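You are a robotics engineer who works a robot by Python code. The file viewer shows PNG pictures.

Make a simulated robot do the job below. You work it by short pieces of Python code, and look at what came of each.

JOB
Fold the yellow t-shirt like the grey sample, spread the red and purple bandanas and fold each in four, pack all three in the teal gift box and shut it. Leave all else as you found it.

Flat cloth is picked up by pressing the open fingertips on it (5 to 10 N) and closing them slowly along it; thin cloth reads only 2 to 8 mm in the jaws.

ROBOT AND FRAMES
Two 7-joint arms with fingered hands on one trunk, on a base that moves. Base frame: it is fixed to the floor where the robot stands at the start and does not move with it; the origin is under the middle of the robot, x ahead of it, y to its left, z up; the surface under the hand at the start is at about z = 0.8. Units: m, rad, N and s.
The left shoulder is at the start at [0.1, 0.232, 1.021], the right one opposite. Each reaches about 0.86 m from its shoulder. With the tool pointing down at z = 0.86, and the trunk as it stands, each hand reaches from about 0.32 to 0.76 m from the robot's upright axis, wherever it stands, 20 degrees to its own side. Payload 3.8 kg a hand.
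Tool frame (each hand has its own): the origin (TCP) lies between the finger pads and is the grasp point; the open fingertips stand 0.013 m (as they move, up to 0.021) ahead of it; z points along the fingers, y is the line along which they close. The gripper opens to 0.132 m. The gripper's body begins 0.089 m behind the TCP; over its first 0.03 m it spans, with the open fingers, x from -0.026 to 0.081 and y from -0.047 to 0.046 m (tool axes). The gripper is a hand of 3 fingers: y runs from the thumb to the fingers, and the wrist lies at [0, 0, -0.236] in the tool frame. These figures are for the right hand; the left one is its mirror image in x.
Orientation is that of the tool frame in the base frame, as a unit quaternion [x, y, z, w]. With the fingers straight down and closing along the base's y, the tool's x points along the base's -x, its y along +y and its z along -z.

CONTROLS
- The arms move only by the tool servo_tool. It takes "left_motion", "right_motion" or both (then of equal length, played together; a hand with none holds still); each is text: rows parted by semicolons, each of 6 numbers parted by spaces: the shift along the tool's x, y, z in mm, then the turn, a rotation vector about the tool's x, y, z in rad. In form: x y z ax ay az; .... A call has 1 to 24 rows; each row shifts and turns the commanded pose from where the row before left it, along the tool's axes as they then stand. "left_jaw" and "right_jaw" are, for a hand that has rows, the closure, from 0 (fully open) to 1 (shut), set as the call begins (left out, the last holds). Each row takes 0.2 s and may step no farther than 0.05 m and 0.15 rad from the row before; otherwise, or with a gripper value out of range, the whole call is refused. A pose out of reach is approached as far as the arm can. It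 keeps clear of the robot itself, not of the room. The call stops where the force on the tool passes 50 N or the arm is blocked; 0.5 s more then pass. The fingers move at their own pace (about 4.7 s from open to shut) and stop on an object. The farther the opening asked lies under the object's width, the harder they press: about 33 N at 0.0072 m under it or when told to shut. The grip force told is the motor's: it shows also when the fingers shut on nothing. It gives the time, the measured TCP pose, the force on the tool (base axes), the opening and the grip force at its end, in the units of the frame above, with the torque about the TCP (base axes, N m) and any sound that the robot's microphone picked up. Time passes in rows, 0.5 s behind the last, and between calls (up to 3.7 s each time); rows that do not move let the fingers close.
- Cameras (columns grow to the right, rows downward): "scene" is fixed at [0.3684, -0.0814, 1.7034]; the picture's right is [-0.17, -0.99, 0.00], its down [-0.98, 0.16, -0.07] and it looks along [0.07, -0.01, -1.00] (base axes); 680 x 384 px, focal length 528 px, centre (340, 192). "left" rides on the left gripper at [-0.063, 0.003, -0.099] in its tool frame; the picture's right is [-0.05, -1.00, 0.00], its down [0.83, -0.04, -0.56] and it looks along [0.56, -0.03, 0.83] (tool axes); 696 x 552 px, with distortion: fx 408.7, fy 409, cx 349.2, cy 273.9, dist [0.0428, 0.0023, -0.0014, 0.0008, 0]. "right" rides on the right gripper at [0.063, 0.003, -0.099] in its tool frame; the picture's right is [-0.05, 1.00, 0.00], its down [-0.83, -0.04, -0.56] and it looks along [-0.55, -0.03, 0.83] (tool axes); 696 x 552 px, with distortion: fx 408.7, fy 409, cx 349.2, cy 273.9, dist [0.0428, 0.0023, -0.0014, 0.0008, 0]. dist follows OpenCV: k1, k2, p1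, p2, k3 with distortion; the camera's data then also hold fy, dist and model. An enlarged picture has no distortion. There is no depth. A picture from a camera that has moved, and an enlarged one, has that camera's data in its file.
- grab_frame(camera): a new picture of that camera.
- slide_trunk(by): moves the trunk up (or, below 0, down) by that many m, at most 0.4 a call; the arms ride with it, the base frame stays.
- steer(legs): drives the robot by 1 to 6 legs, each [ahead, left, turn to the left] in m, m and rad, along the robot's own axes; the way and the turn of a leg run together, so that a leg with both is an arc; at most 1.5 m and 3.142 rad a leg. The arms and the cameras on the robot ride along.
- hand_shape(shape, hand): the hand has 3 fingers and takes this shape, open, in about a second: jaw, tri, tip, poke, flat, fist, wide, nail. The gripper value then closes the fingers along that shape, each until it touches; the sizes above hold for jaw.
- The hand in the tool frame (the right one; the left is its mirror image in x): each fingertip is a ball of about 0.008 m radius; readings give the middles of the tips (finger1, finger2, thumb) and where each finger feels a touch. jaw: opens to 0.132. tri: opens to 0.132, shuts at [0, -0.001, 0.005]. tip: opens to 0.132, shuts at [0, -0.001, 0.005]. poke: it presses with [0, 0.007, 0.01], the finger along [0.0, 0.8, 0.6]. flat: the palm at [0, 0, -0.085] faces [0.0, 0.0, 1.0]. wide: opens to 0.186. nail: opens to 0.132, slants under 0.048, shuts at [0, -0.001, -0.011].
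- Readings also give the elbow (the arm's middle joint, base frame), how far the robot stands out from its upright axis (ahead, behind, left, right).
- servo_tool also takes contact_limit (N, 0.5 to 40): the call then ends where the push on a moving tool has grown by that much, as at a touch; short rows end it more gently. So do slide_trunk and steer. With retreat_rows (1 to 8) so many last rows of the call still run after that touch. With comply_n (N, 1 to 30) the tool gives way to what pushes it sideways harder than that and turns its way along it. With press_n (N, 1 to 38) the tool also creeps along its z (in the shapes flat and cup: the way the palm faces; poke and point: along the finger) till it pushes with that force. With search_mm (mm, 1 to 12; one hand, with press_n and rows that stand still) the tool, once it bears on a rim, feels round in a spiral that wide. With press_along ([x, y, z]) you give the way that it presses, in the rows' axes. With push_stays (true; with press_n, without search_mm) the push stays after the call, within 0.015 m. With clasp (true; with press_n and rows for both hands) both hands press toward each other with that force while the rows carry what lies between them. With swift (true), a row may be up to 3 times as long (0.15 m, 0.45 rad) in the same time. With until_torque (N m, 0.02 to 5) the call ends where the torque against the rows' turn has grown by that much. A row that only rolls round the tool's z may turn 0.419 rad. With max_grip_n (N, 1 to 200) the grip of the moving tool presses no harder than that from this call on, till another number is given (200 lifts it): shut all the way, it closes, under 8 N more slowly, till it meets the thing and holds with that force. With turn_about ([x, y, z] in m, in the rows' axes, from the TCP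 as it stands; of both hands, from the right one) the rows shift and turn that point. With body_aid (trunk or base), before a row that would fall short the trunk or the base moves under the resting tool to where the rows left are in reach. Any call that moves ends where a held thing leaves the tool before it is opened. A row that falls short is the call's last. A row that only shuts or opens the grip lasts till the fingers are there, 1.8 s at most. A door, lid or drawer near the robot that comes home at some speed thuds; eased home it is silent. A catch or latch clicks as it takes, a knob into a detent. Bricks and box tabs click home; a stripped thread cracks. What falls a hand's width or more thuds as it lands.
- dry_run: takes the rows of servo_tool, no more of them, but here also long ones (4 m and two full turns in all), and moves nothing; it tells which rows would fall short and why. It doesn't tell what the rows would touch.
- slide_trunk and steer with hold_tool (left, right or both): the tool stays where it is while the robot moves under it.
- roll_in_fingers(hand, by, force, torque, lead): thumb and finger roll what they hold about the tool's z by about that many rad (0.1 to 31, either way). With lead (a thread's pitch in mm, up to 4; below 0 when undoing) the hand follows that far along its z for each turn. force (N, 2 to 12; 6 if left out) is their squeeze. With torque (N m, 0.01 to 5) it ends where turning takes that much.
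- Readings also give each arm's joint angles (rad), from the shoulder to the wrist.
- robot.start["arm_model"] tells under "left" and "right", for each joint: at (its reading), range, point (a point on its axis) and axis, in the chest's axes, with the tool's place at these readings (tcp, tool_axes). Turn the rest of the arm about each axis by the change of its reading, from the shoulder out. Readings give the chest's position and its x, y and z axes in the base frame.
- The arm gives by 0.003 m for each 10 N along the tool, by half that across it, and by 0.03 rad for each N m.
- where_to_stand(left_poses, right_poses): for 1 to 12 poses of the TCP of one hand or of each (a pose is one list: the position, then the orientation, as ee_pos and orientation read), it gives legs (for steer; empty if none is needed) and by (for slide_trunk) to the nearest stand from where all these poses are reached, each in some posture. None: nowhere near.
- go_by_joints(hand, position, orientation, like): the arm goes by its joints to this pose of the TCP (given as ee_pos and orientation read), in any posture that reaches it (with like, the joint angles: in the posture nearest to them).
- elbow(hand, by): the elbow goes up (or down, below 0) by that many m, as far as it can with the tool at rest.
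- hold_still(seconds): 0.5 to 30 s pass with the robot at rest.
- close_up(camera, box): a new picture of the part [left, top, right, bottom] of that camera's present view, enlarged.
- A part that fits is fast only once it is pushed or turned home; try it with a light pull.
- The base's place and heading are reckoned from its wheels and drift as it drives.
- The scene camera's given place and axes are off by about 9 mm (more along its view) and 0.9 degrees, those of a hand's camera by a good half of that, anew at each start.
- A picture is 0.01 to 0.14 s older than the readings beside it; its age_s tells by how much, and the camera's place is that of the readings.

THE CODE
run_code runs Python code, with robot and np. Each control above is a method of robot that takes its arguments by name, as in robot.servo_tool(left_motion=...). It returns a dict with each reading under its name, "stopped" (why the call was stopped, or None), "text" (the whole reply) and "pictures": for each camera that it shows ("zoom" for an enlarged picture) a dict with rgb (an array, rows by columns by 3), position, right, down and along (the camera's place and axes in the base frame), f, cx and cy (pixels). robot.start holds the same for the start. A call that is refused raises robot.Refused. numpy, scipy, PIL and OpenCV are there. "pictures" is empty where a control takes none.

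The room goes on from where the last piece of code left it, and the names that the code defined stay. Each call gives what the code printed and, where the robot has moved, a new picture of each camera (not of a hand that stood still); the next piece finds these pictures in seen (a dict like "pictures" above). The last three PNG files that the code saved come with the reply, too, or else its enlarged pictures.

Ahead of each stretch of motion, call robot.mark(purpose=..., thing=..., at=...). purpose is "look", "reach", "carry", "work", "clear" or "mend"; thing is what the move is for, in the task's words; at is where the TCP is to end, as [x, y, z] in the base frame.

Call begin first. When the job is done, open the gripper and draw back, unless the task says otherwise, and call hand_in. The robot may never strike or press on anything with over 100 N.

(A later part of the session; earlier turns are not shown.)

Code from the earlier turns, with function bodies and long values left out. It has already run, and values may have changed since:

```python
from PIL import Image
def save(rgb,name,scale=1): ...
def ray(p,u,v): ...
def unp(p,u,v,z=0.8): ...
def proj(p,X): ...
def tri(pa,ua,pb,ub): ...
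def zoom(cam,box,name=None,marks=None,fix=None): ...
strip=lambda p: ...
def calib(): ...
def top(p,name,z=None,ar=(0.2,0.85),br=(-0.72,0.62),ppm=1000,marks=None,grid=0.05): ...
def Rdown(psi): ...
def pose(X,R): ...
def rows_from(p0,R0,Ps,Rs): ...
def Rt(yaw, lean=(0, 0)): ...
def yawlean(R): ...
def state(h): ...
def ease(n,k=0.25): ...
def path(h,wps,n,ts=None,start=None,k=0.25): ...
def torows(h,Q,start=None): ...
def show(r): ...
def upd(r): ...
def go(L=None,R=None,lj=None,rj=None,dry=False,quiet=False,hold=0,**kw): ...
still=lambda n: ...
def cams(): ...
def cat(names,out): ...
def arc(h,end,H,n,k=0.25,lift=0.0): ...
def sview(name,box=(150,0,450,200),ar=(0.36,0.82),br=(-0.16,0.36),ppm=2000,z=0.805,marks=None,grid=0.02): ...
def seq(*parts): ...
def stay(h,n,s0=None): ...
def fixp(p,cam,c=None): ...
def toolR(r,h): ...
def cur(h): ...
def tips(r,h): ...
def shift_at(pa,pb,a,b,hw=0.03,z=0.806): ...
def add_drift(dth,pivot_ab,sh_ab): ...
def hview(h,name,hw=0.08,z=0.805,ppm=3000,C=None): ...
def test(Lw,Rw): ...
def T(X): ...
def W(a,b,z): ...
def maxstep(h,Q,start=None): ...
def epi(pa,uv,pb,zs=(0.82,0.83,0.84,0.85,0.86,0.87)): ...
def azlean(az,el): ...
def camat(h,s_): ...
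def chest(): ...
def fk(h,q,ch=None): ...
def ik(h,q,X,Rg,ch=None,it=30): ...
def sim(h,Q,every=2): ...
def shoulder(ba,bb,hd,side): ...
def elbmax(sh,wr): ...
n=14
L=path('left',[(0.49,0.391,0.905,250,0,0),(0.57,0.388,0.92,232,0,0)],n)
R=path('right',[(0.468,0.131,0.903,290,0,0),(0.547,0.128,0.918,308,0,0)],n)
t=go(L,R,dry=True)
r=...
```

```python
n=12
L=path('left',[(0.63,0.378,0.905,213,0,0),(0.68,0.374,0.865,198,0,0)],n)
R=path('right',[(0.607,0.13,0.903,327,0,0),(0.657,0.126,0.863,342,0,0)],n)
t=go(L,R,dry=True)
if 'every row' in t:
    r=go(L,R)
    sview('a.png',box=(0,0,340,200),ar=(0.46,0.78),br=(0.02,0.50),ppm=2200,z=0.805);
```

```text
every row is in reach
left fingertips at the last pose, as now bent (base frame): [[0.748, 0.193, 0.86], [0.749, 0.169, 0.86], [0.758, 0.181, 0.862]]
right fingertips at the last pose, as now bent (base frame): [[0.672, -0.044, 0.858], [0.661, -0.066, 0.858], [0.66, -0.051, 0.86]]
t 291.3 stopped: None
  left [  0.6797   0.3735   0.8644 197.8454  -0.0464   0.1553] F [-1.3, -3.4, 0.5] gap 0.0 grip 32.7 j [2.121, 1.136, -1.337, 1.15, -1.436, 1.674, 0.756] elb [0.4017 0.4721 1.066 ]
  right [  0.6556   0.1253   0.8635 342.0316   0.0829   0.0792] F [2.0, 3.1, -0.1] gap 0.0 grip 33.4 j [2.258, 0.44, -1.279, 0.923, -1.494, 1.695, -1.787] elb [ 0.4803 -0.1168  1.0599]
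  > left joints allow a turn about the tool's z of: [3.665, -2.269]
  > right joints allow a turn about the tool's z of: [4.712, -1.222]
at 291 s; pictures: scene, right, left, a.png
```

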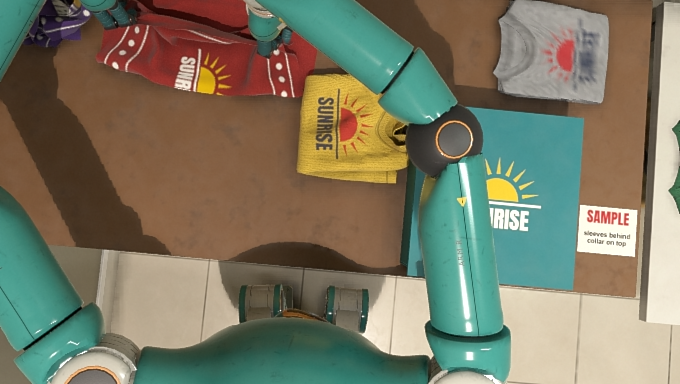

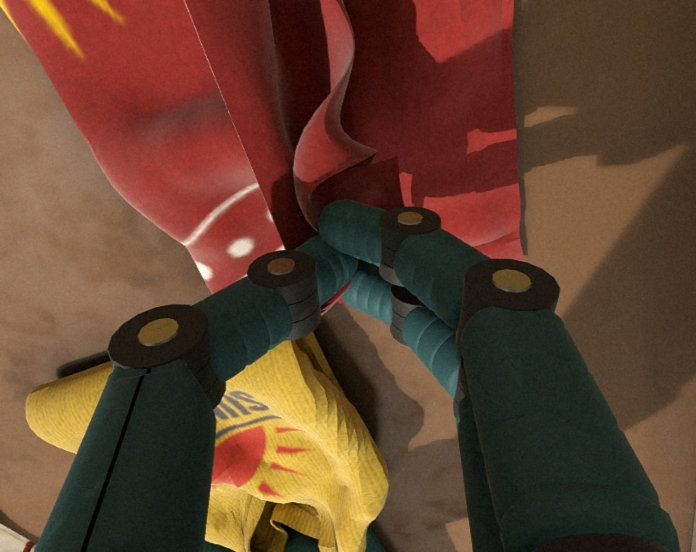

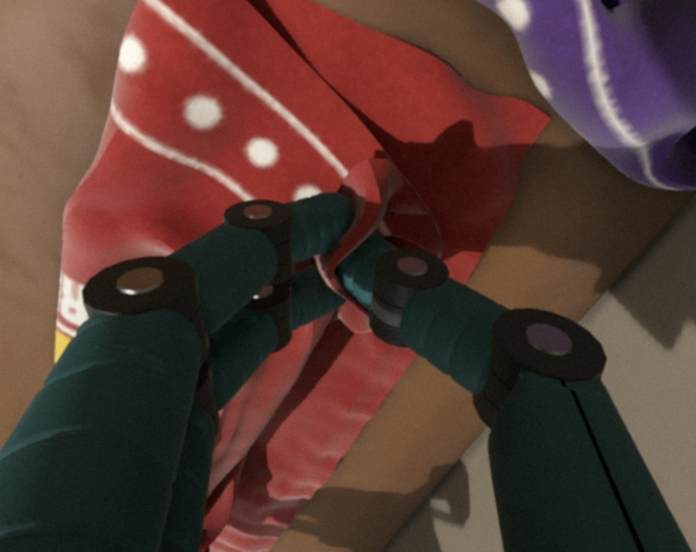

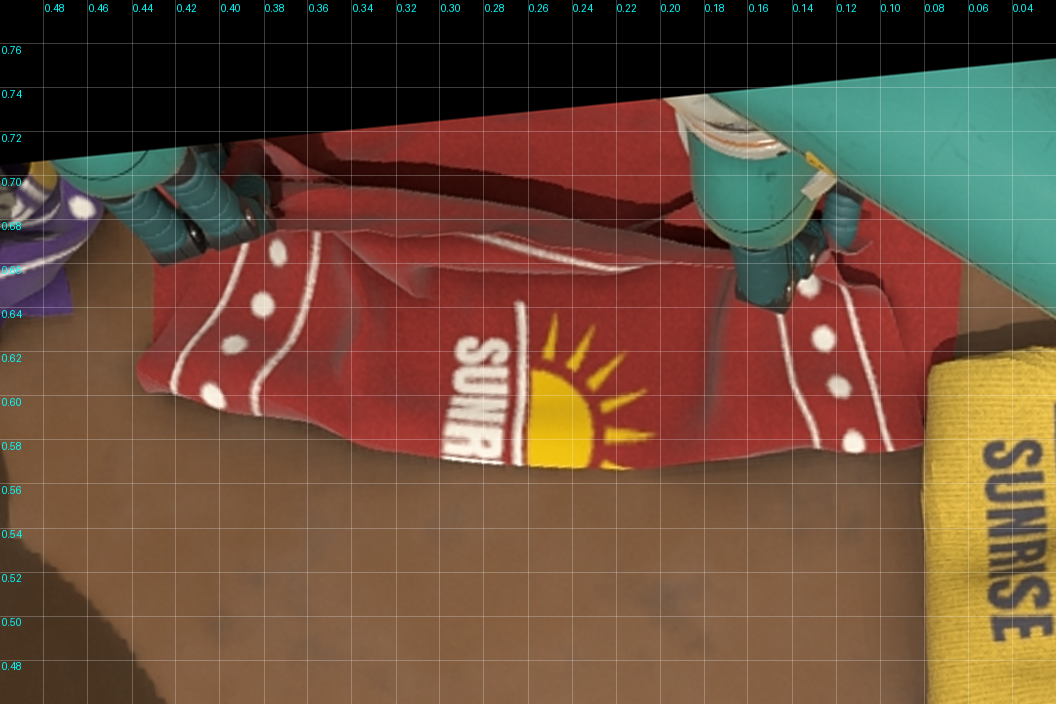

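```python
import inspect
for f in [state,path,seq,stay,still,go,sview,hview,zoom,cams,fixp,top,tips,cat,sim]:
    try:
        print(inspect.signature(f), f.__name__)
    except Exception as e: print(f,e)
print(state('left'),state('right'))
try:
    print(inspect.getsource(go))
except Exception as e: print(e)
```

```text
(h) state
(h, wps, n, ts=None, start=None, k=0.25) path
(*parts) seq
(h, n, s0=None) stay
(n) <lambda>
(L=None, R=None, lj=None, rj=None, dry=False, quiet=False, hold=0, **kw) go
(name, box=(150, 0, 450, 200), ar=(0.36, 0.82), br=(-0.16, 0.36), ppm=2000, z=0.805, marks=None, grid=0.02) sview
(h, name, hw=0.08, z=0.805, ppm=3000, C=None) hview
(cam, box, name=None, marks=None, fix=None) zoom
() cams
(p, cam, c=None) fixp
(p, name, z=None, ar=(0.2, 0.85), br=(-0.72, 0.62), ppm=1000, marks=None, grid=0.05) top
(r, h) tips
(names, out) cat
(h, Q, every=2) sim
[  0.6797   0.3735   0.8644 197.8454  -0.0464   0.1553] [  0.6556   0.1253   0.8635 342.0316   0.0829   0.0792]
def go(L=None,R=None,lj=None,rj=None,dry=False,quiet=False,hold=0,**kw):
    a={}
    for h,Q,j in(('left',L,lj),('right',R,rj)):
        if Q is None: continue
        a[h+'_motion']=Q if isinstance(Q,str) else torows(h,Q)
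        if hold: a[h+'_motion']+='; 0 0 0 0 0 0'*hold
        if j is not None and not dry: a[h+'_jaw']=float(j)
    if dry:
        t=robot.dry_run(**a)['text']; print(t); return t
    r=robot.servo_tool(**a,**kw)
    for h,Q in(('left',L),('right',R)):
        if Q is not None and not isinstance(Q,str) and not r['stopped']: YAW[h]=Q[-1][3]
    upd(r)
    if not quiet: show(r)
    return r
at 291 s; pictures: none, as the robot has not moved
```

```python
sview('s.png',box=(60,0,400,200),ar=(0.40,0.82),br=(-0.05,0.62),ppm=1600)
```

```text
at 292 s; pictures: s.png
```

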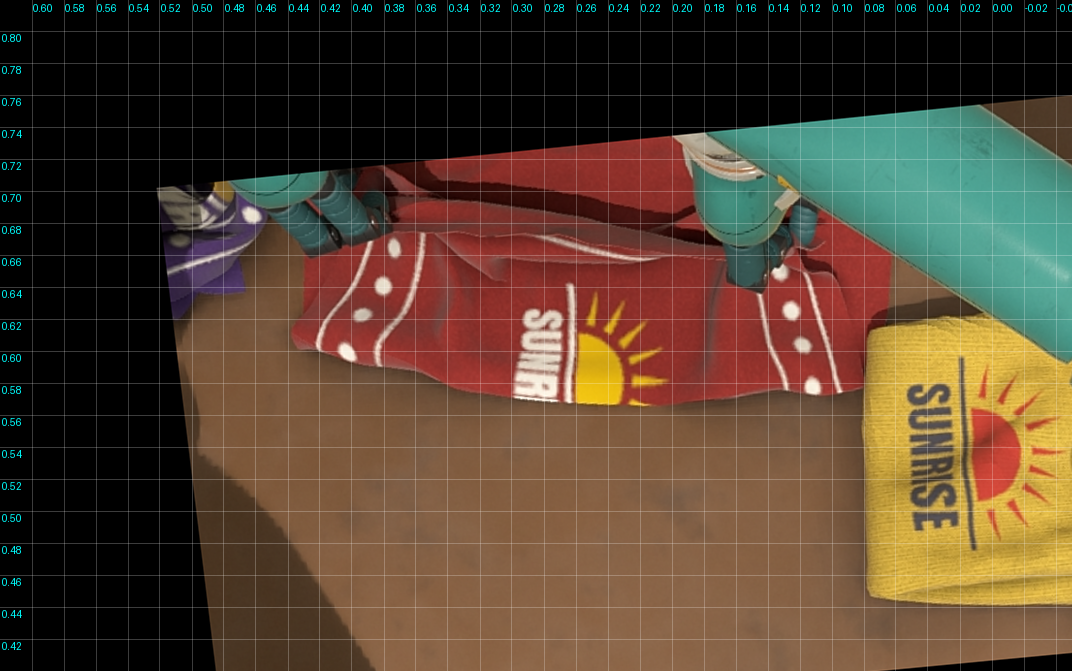

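```python
C=cams()
Image.fromarray(C['left']['rgb']).save('l.png');Image.fromarray(C['right']['rgb']).save('r.png');Image.fromarray(C['scene']['rgb']).save('sc.png')
```

```text
at 292 s; pictures: l.png, r.png, sc.png
```

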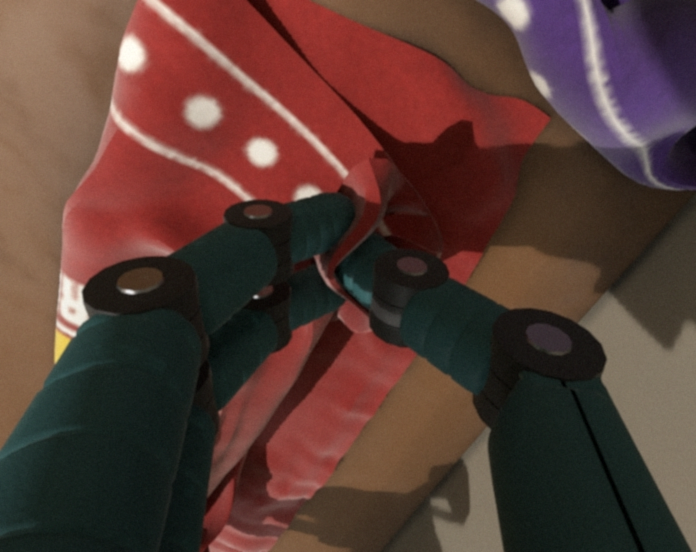

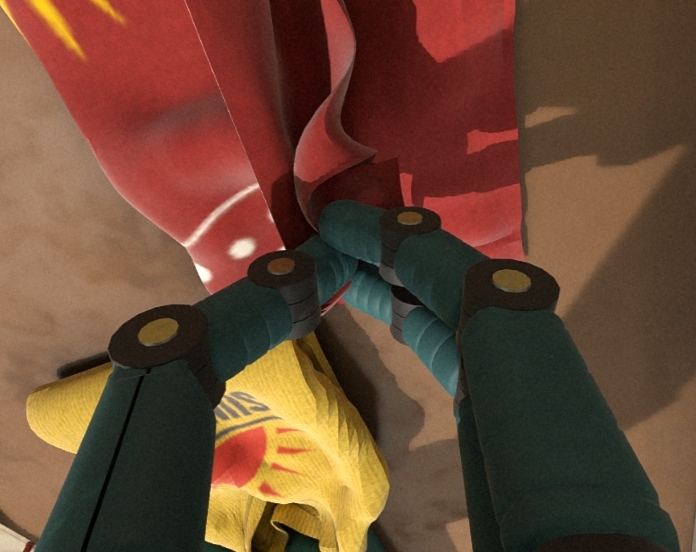

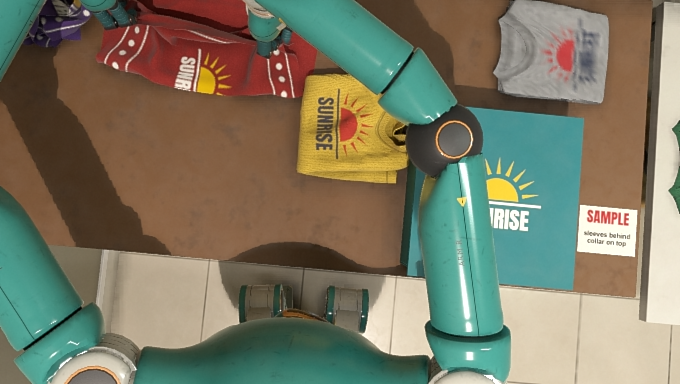

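```python
robot.mark(purpose='work',thing='red bandana',at=list(W(0.70,0.371,0.826)))
L=path('left',[(0.694,0.3725,0.845),(0.703,0.371,0.826)],5)
R=path('right',[(0.674,0.1265,0.843),(0.686,0.128,0.821)],5)
t=go(L,R,dry=True)
sim('left',L,4)
if 'every row' in t:
    r=go(L,R)
    sview('s.png',box=(60,0,400,200),ar=(0.48,0.82),br=(-0.05,0.62),ppm=1600)
```

```text
every row is in reach
left fingertips at the last pose, as now bent (base frame): [[0.77, 0.185, 0.821], [0.77, 0.161, 0.821], [0.78, 0.173, 0.823]]
right fingertips at the last pose, as now bent (base frame): [[0.702, -0.05, 0.816], [0.692, -0.072, 0.815], [0.69, -0.057, 0.817]]
0 [0.684 0.373 0.86 ] elb [0.403 0.47  1.064] wr [0.684 0.373 1.096] q [ 2.12  1.12 -1.34  1.13 -1.44  1.67  0.74] err 0.0001
4 [0.703 0.371 0.826] elb [0.416 0.454 1.047] wr [0.703 0.37  1.062] q [ 2.07  1.05 -1.36  1.02 -1.46  1.61  0.69] err 0.0001
t 293.3 stopped: None
  left [  0.7025   0.3724   0.8261 197.8454  -0.0464   0.1553] F [-0.9, -2.2, 0.9] gap 0.0 grip 32.7 j [2.07, 1.051, -1.349, 1.019, -1.466, 1.614, 0.695] elb [0.4171 0.4537 1.0469]
  right [  0.6862   0.1273   0.8203 342.0316   0.       0.    ] F [1.4, 1.9, 0.8] gap 0.0 grip 32.8 j [2.218, 0.33, -1.312, 0.681, -1.532, 1.63, -1.941] elb [ 0.4748 -0.0858  1.037 ]
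  > left joints allow a turn about the tool's z of: [3.665, -2.269]
  > right joints allow a turn about the tool's z of: [4.887, -1.047]
at 293 s; pictures: scene, right, left, s.png
```

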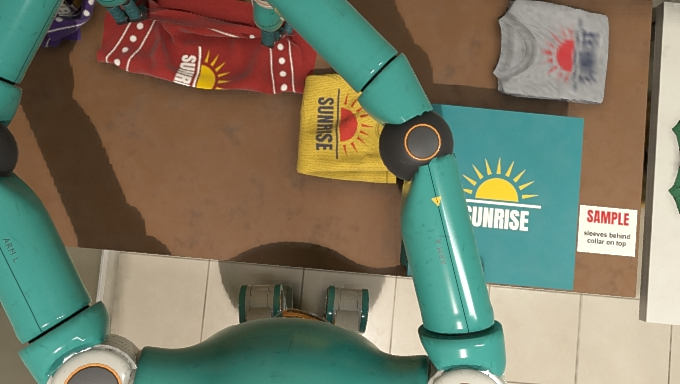

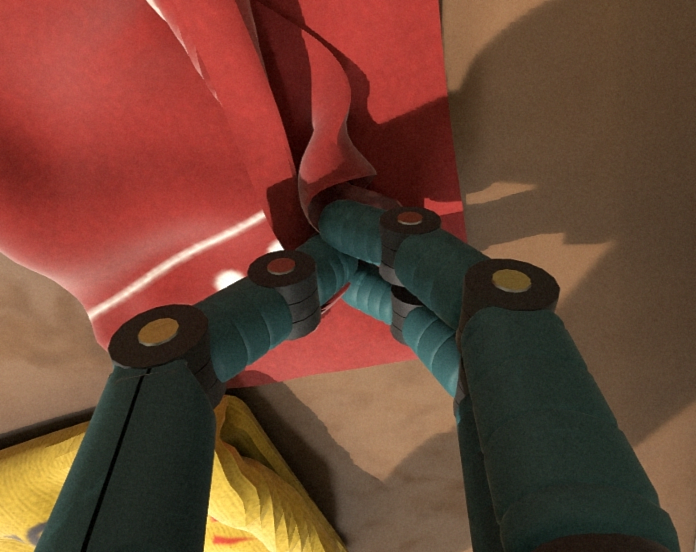

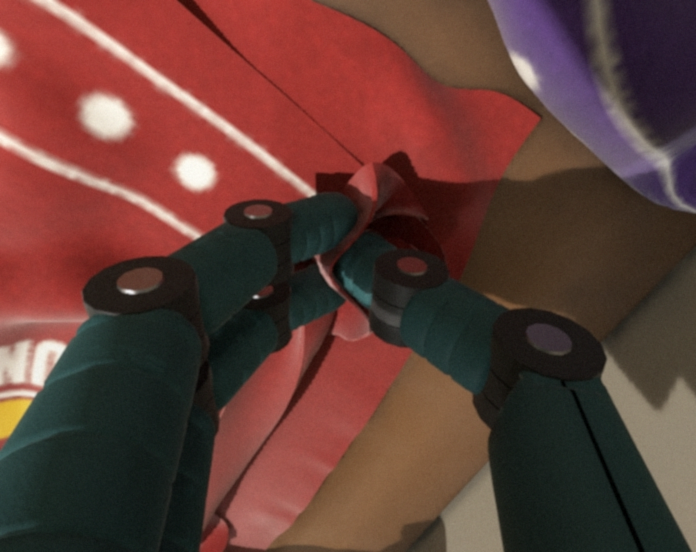

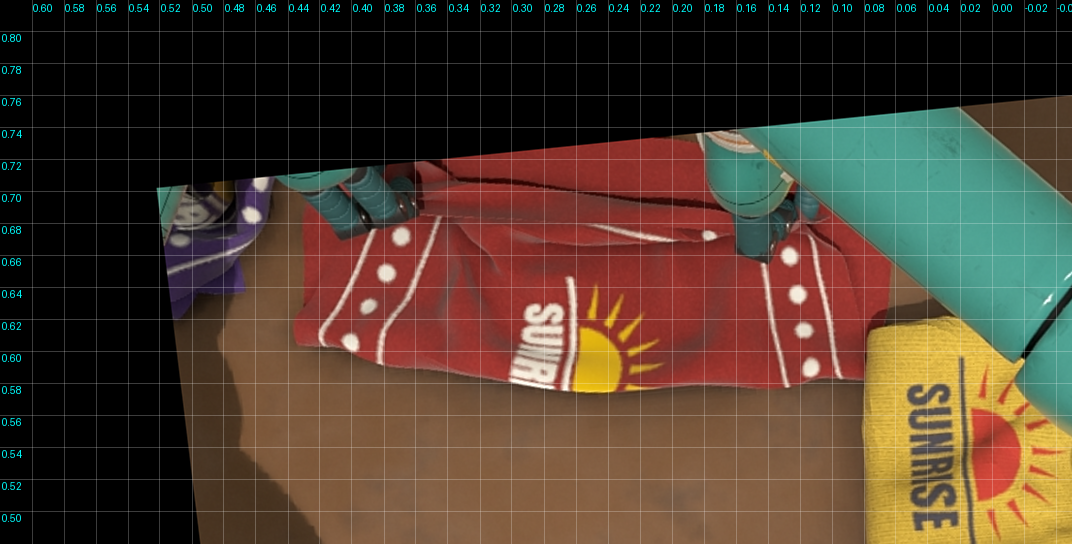

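```python
robot.mark(purpose='clear',thing='red bandana',at=list(W(0.715,0.375,0.90)))
L=path('left',[(0.716,0.378,0.8285)],9,k=0.15)
R=path('right',[(0.700,0.123,0.823)],9,k=0.15)
t=go(L,R,dry=True)
if 'every row' in t:
    r=go(L,R,lj=0.62,rj=0.62)
    print(r['left_fingertips'],r['right_fingertips'])
    sview('s.png',box=(60,0,400,200),ar=(0.48,0.82),br=(-0.05,0.62),ppm=1600)
```

```text
every row is in reach
left fingertips at the last pose, as now bent (base frame): [[0.785, 0.186, 0.824], [0.785, 0.162, 0.824], [0.794, 0.175, 0.826]]
right fingertips at the last pose, as now bent (base frame): [[0.714, -0.058, 0.819], [0.704, -0.081, 0.818], [0.702, -0.065, 0.82]]
t 295.4 stopped: None
  left [  0.7166   0.3782   0.8287 198.0074   0.0077   0.2561] F [0.0, 0.0, 0.4] gap 0.0515 grip 0.0 j [2.084, 0.997, -1.354, 0.894, -1.475, 1.625, 0.623] elb [0.4265 0.4385 1.0461]
  right [  0.7006   0.1221   0.8224 341.8764   0.0791  -0.0829] F [0.7, -0.2, 0.0] gap 0.0509 grip 0.0 j [2.236, 0.279, -1.316, 0.531, -1.536, 1.635, -2.035] elb [ 0.4693 -0.0699  1.039 ]
  > left joints allow a turn about the tool's z of: [3.491, -2.269]
  > right joints allow a turn about the tool's z of: [5.061, -0.873]
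[[-0.0117, 0.0328, 0.0049], [0.0117, 0.034, 0.0046], [0.0, -0.0341, 0.0038]] [[0.0119, 0.0338, 0.0047], [-0.0127, 0.0326, 0.0061], [-0.0005, -0.034, 0.0038]]
at 295 s; pictures: scene, right, left, s.png
```

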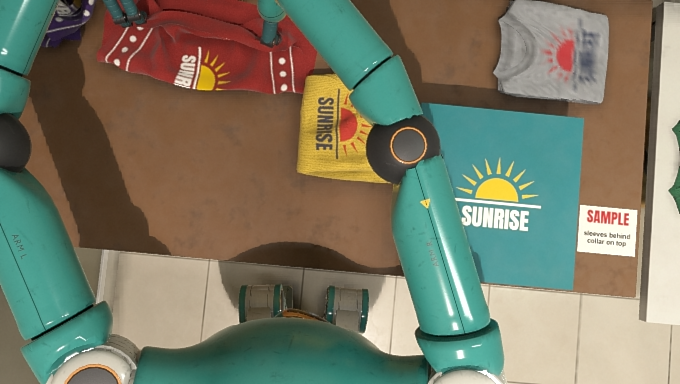

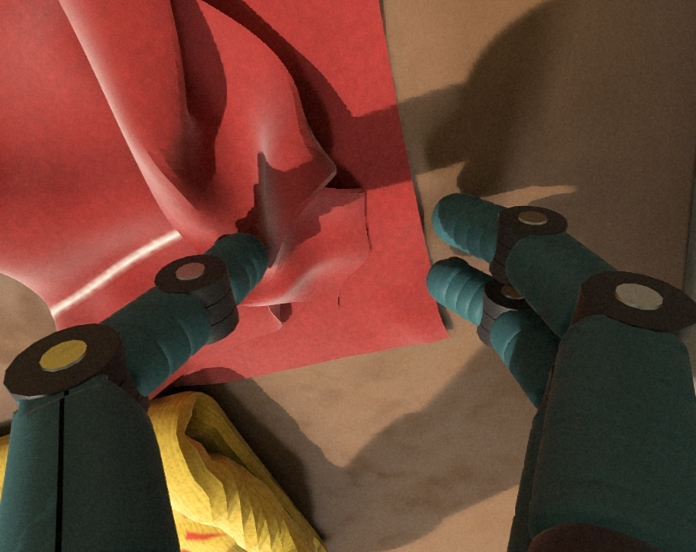

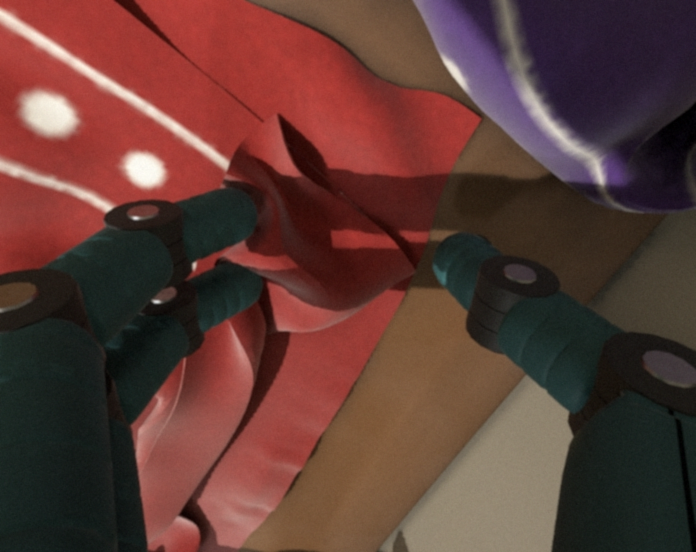

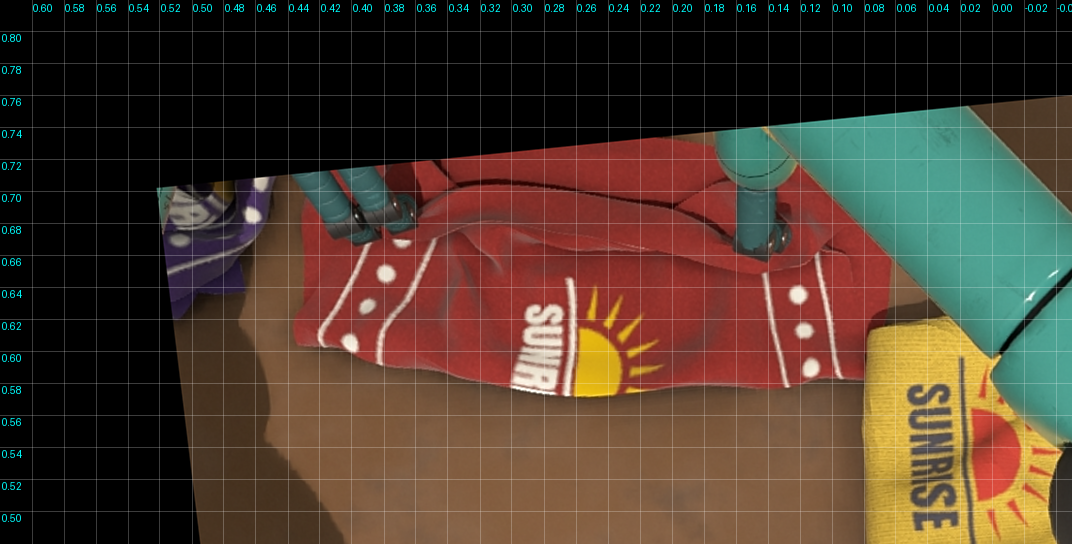

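```python
robot.mark(purpose='clear',thing='red bandana',at=list(W(0.69,0.39,0.91)))
L=path('left',[(0.714,0.38,0.86),(0.69,0.39,0.91)],5)
R=path('right',[(0.698,0.12,0.855),(0.68,0.10,0.905)],5)
t=go(L,R,dry=True)
sim('left',L,4)
if 'every row' in t:
    r=go(L,R)
    sview('s.png',box=(60,0,400,200),ar=(0.48,0.82),br=(-0.05,0.62),ppm=1600)
    C=cams()
    top(C['left'],'l.png',z=0.805,ar=(0.54,0.80),br=(0.2,0.52),ppm=2500,grid=0.02)
    top(C['right'],'r.png',z=0.805,ar=(0.54,0.80),br=(0.02,0.34),ppm=2500,grid=0.02)
```

```text
every row is in reach
left fingertips at the last pose, as now bent (base frame): [[0.734, 0.203, 0.905], [0.735, 0.179, 0.905], [0.802, 0.194, 0.906]]
right fingertips at the last pose, as now bent (base frame): [[0.717, -0.092, 0.9], [0.702, -0.112, 0.899], [0.653, -0.065, 0.901]]
0 [0.716 0.379 0.841] elb [0.424 0.439 1.052] wr [0.716 0.378 1.078] q [ 2.11  1.   -1.35  0.89 -1.47  1.65  0.62] err 0.0002
4 [0.69 0.39 0.91] elb [0.406 0.459 1.085] wr [0.69  0.389 1.146] q [ 2.2   1.1  -1.33  0.99 -1.45  1.77  0.66] err 0.0
t 296.8 stopped: None
  left [  0.6891   0.3899   0.9105 197.9282   0.0079   0.2563] F [0.0, 0.0, 0.4] gap 0.0515 grip 0.0 j [2.197, 1.103, -1.321, 0.998, -1.45, 1.77, 0.66] elb [0.4076 0.4584 1.084 ]
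  right [  0.6799   0.1002   0.9058 341.8764   0.2411  -0.0868] F [0.6, -0.3, 0.0] gap 0.0506 grip 0.0 j [2.325, 0.443, -1.271, 0.771, -1.484, 1.763, -1.92] elb [ 0.4749 -0.113   1.0829]
  > left joints allow a turn about the tool's z of: [3.665, -2.269]
  > right joints allow a turn about the tool's z of: [4.887, -1.047]
at 297 s; pictures: scene, right, left, s.png, l.png, r.png
```

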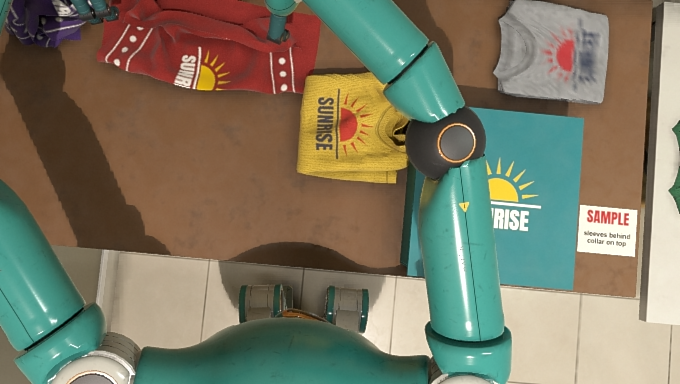

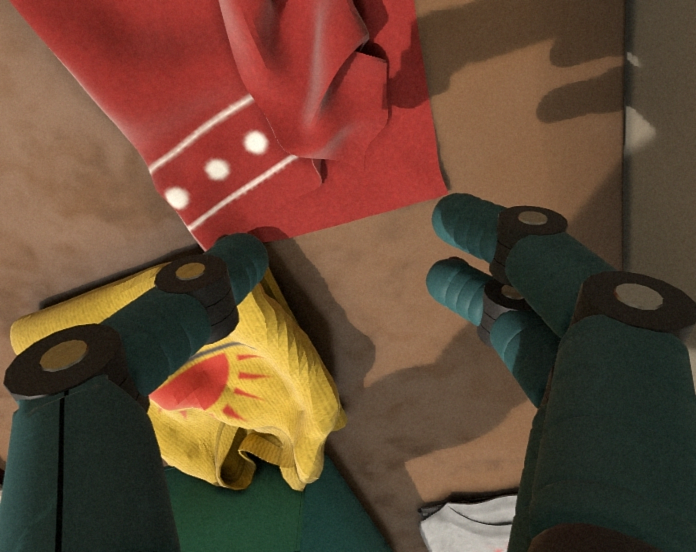

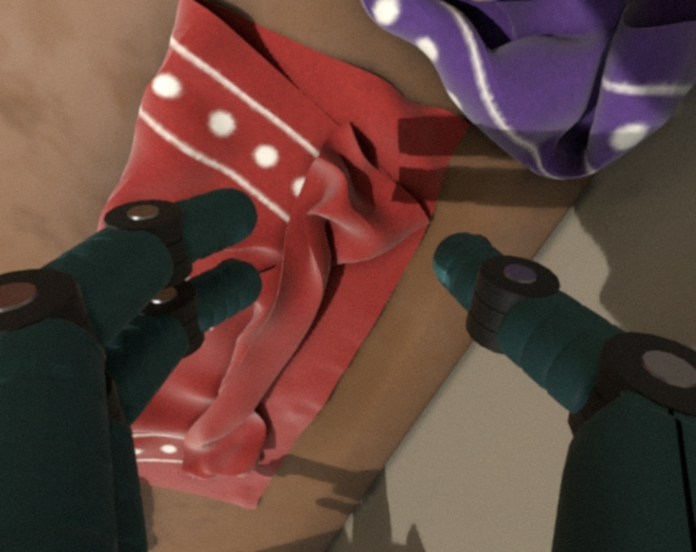

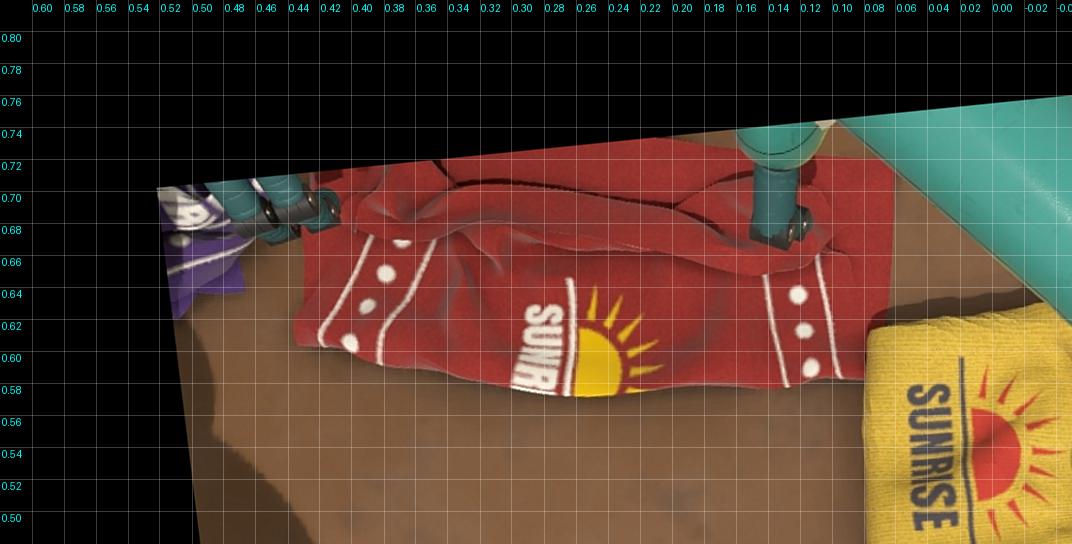

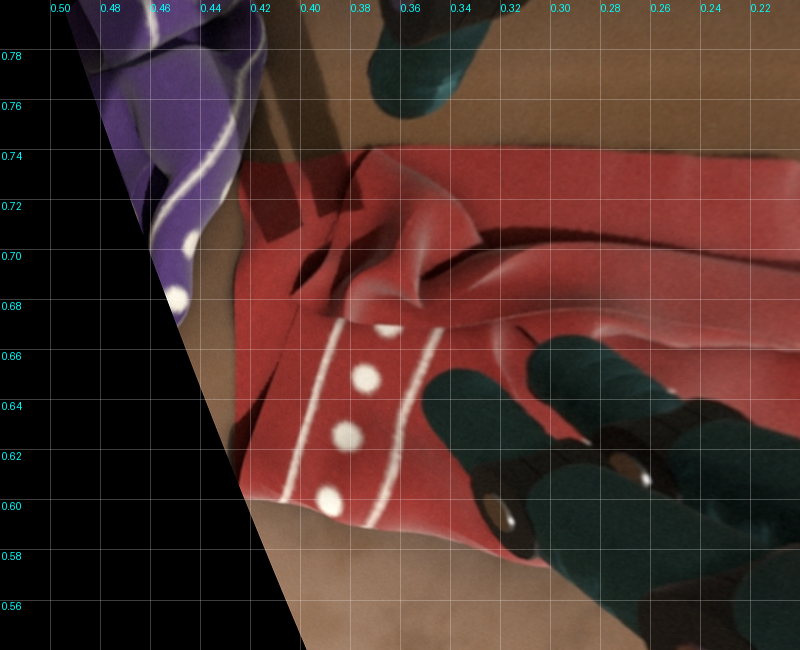

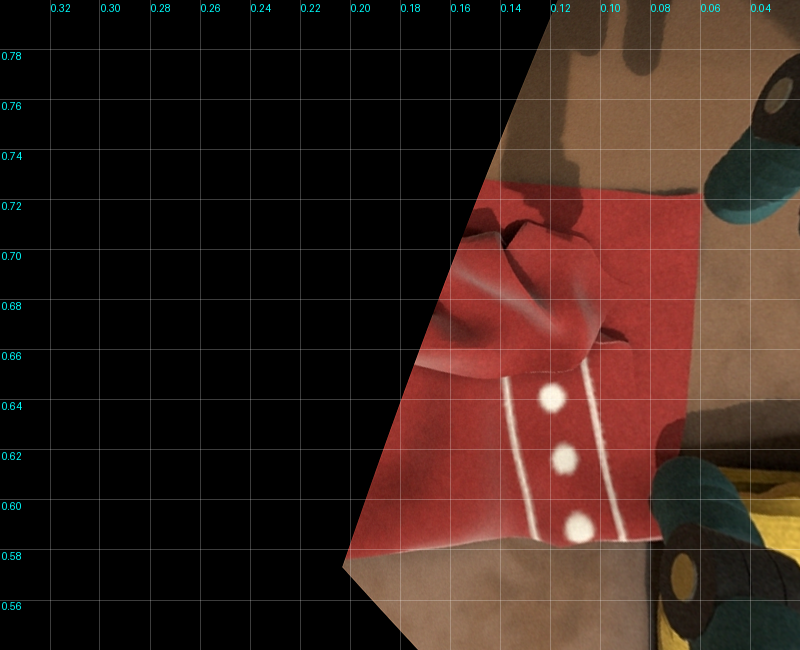

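```python
zl=fixp(zoom('left',(240,20,500,280),'zl.png'),'left')
top(zl,'l.png',z=0.802,ar=(0.64,0.77),br=(0.33,0.46),ppm=6000,grid=0.01)
zr=fixp(zoom('right',(230,20,490,280)),'right')
top(zr,'r.png',z=0.802,ar=(0.63,0.76),br=(0.03,0.16),ppm=6000,grid=0.01)
print(T(zl['position']),T(zr['position']))
```

```text
[0.6649 0.4481 1.0078] [0.704  0.1581 1.0079]
at 297 s; pictures: zl.png, l.png, r.png
```

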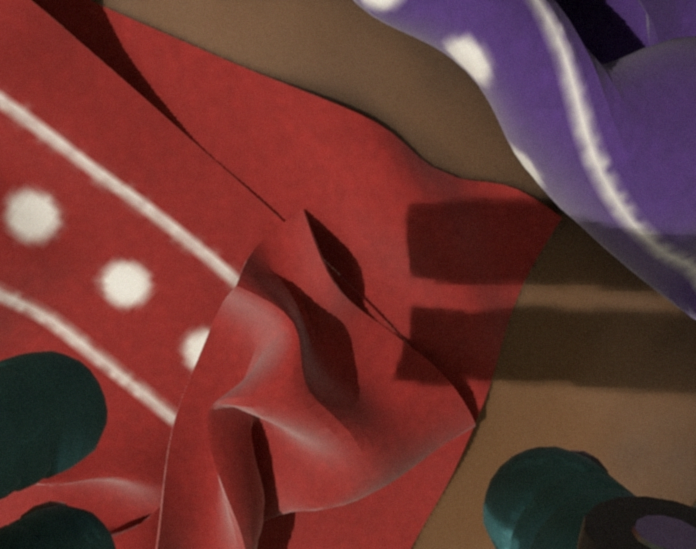

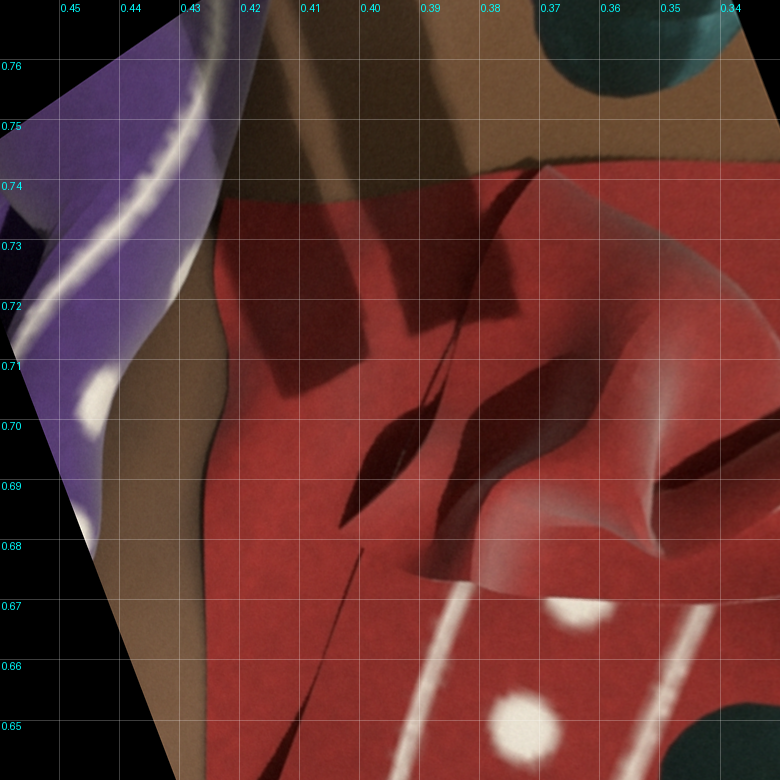

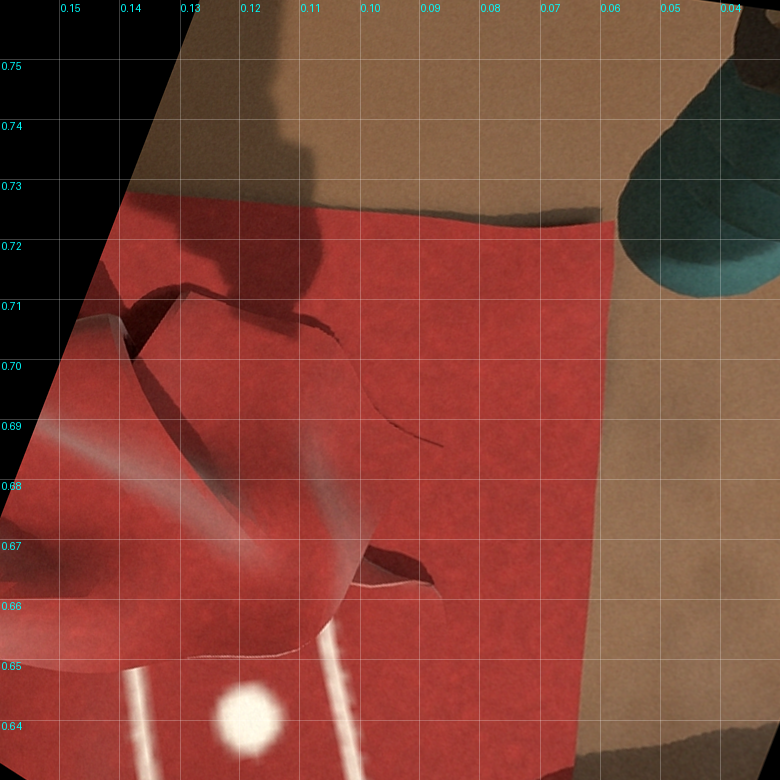

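```python
robot.mark(purpose='mend',thing='red bandana',at=list(W(0.708,0.408,0.835)))
L=path('left',[(0.68,0.395,0.895,100),(0.70,0.405,0.862,20),(0.708,0.408,0.836,3)],16,ts=[0.42,0.8,1.0])
R=path('right',[(0.688,0.082,0.875,362),(0.6925,0.074,0.832,375)],16,ts=[0.55,1.0])
print(maxstep('left',L),maxstep('right',R))
t=go(L,R,dry=True)
sim('left',L,3); sim('right',R,5)
```

```text
(np.float64(9.497794480825535), np.float64(0.3212)) (np.float64(7.822505992327523), np.float64(0.0501))
every row is in reach
left fingertips at the last pose, as now bent (base frame): [[0.821, 0.187, 0.83], [0.827, 0.21, 0.831], [0.758, 0.212, 0.832]]
right fingertips at the last pose, as now bent (base frame): [[0.721, -0.101, 0.826], [0.72, -0.125, 0.826], [0.653, -0.112, 0.828]]
0 [0.688 0.39  0.91 ] elb [0.405 0.461 1.084] wr [0.688 0.389 1.147] q [ 2.2   1.11 -1.32  1.   -1.45  1.77  0.6 ] err 0.0
3 [0.682 0.392 0.906] elb [0.4  0.47 1.08] wr [0.682 0.391 1.142] q [ 2.17  1.13 -1.3   1.06 -1.46  1.77 -0.13] err 0.0
6 [0.68  0.395 0.895] elb [0.398 0.475 1.073] wr [0.68  0.394 1.131] q [ 2.14  1.15 -1.27  1.08 -1.47  1.76 -1.03] err 0.0
9 [0.691 0.401 0.877] elb [0.404 0.469 1.063] wr [0.691 0.4   1.113] q [ 2.11  1.11 -1.27  1.02 -1.5   1.73 -2.01] err 0.0
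12 [0.703 0.406 0.853] elb [0.412 0.46  1.051] wr [0.703 0.405 1.089] q [ 2.07  1.07 -1.27  0.94 -1.52  1.69 -2.65] err 0.0
15 [0.708 0.408 0.836] elb [0.415 0.458 1.043] wr [0.708 0.407 1.072] q [ 2.05  1.05 -1.27  0.91 -1.52  1.66 -2.82] err 0.0
0 [0.68  0.1   0.905] elb [ 0.476 -0.112  1.082] wr [0.679 0.1   1.142] q [ 2.32  0.44 -1.27  0.77 -1.48  1.76 -1.93] err 0.0
5 [0.685 0.087 0.889] elb [ 0.481 -0.125  1.073] wr [0.684 0.088 1.125] q [ 2.29  0.48 -1.27  0.82 -1.5   1.74 -2.15] err 0.0
10 [0.69  0.078 0.86 ] elb [ 0.485 -0.136  1.057] wr [0.689 0.079 1.097] q [ 2.23  0.5  -1.28  0.86 -1.51  1.7  -2.36] err 0.0001
15 [0.692 0.074 0.832] elb [ 0.487 -0.142  1.042] wr [0.692 0.074 1.068] q [ 2.19  0.51 -1.29  0.89 -1.53  1.65 -2.49] err 0.0
at 297 s; pictures: scene
```

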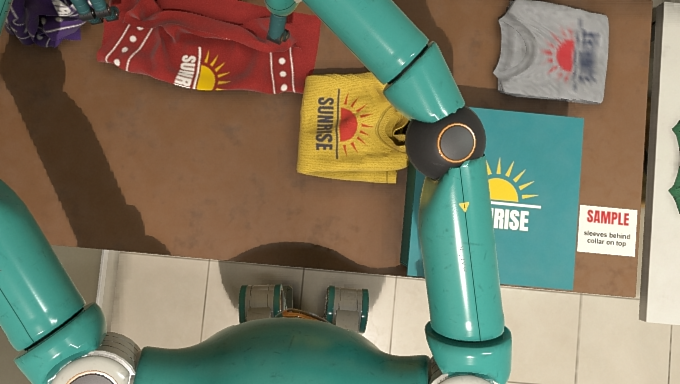

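```python
r=go(L,R,lj=0.825,rj=0.825,swift=True)
hview('left','l.png',hw=0.06,z=0.802,ppm=5000); hview('right','r.png',hw=0.06,z=0.802,ppm=5000)
cat(['l.png','r.png'],'c.png')
```

```text
t 300.4 stopped: None
  left [ 0.7081  0.4082  0.8354  3.3245 -0.1195  0.2265] F [0.0, 0.2, 0.4] gap 0.0227 grip 0.0 j [2.035, 1.049, -1.25, 0.908, -1.539, 1.672, -2.817] elb [0.4168 0.4547 1.0411]
  right [  0.6921   0.0739   0.8315 374.7663   0.3402  -0.3279] F [0.6, -0.2, 0.1] gap 0.024 grip 0.0 j [2.185, 0.511, -1.293, 0.89, -1.534, 1.653, -2.485] elb [ 0.4865 -0.1439  1.0419]
  > left joints allow a turn about the tool's z of: [0.175, -5.76]
  > right joints allow a turn about the tool's z of: [5.411, -0.524]
at 300 s; pictures: scene, right, left, l.png, r.png, c.png
```

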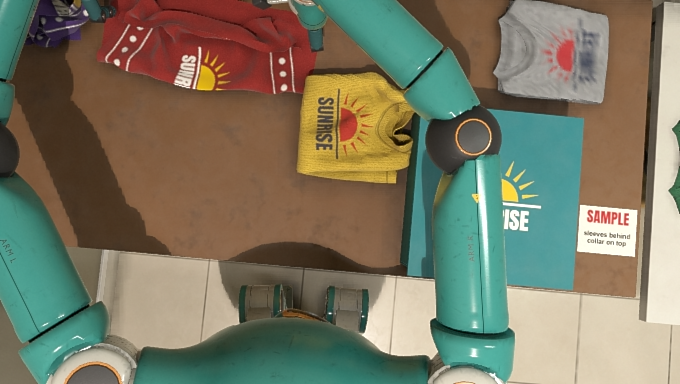

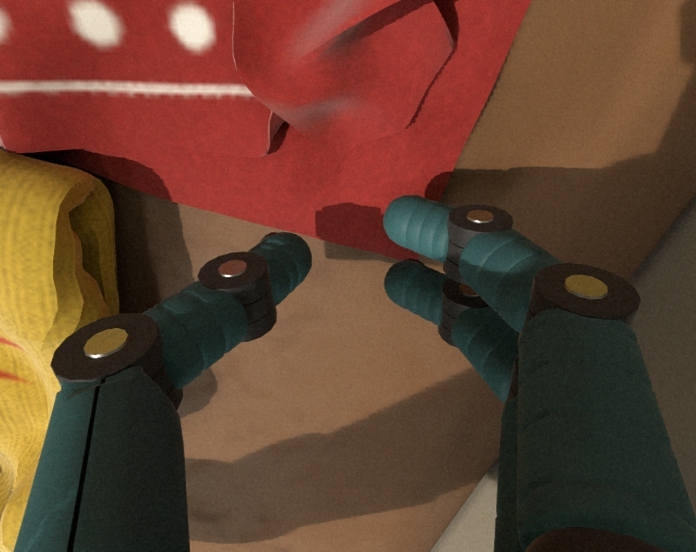

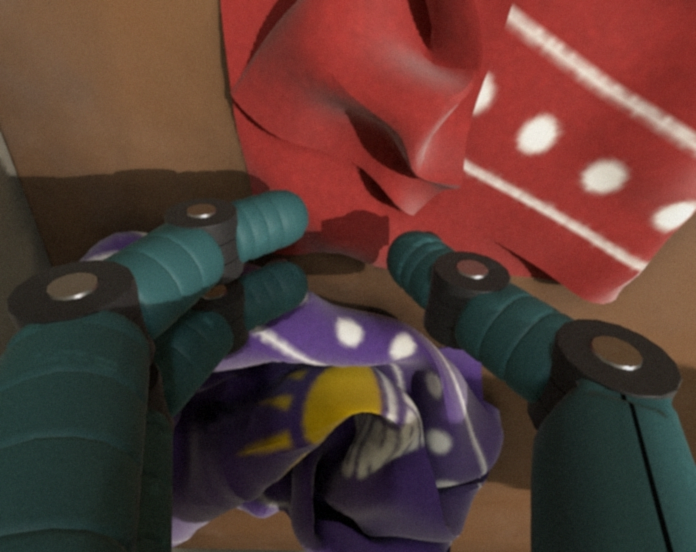

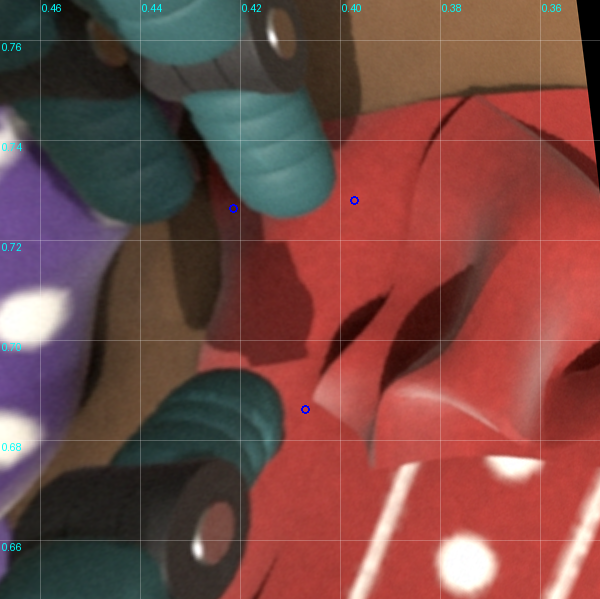

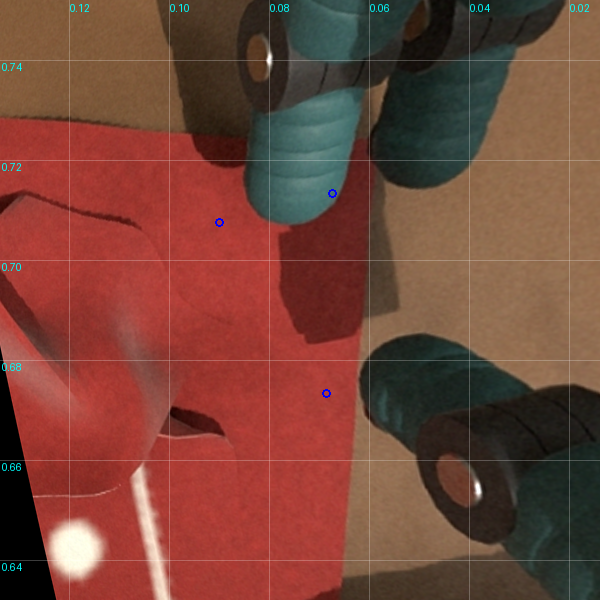

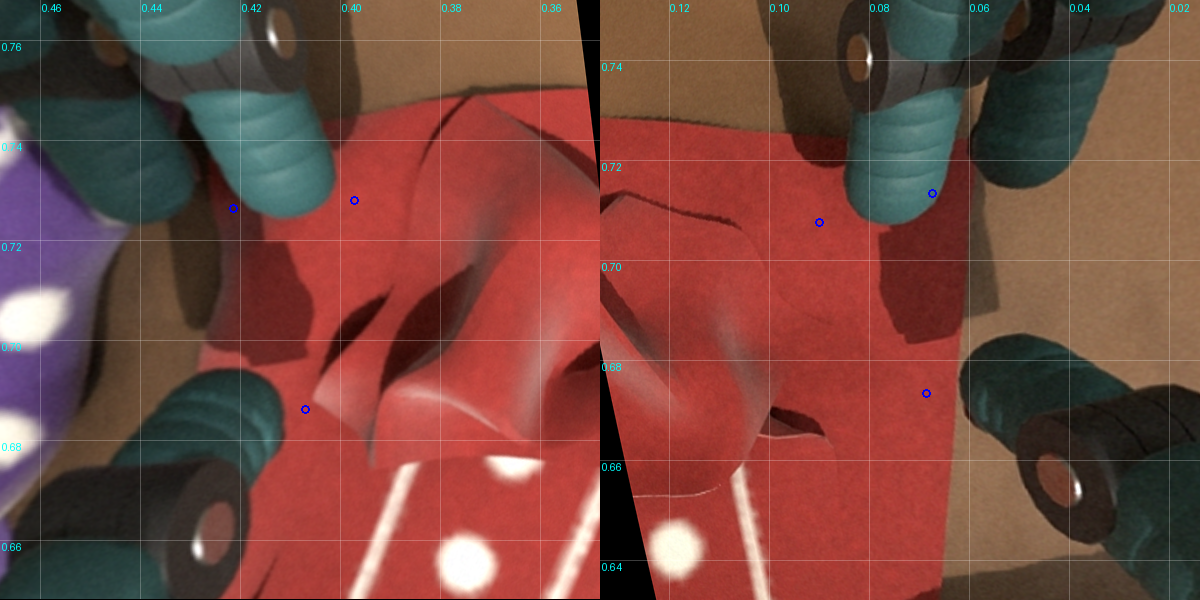

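```python
robot.mark(purpose='mend',thing='red bandana',at=list(W(0.714,0.412,0.818)))
L=path('left',[(0.7135,0.411,0.826,-2),(0.714,0.412,0.8195,-3)],4)
R=path('right',[(0.6925,0.0755,0.8145,375,0,0)],4)
t=go(L,R,dry=True)
if 'every row' in t:
    r=go(L,R,quiet=True)
    r=go(still(4),still(4),press_n=6)
    hview('left','l.png',hw=0.06,z=0.802,ppm=5000); hview('right','r.png',hw=0.06,z=0.802,ppm=5000)
    cat(['l.png','r.png'],'c.png')
```

```text
every row is in reach
left fingertips at the last pose, as now bent (base frame): [[0.812, 0.19, 0.815], [0.819, 0.213, 0.815], [0.777, 0.214, 0.816]]
right fingertips at the last pose, as now bent (base frame): [[0.706, -0.099, 0.809], [0.706, -0.123, 0.809], [0.667, -0.111, 0.811]]
t 302.6 stopped: None
  left [ 0.7138  0.4115  0.8175 -2.9772  0.2329  0.1069] F [0.1, 0.7, 5.1] gap 0.0234 grip 0.0 j [2.009, 1.026, -1.251, 0.867, -1.548, 1.637, -2.953] elb [0.4197 0.4512 1.0318]
  right [  0.6926   0.0754   0.8124 375.2525  -0.0429   0.1563] F [0.9, -0.8, 7.4] gap 0.0243 grip 0.1 j [2.155, 0.501, -1.299, 0.883, -1.541, 1.623, -2.499] elb [ 0.4865 -0.1442  1.032 ]
  > left joints allow a turn about the tool's z of: [0.0, -5.934]
  > right joints allow a turn about the tool's z of: [5.411, -0.349]
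at 303 s; pictures: scene, right, left, l.png, r.png, c.png
```

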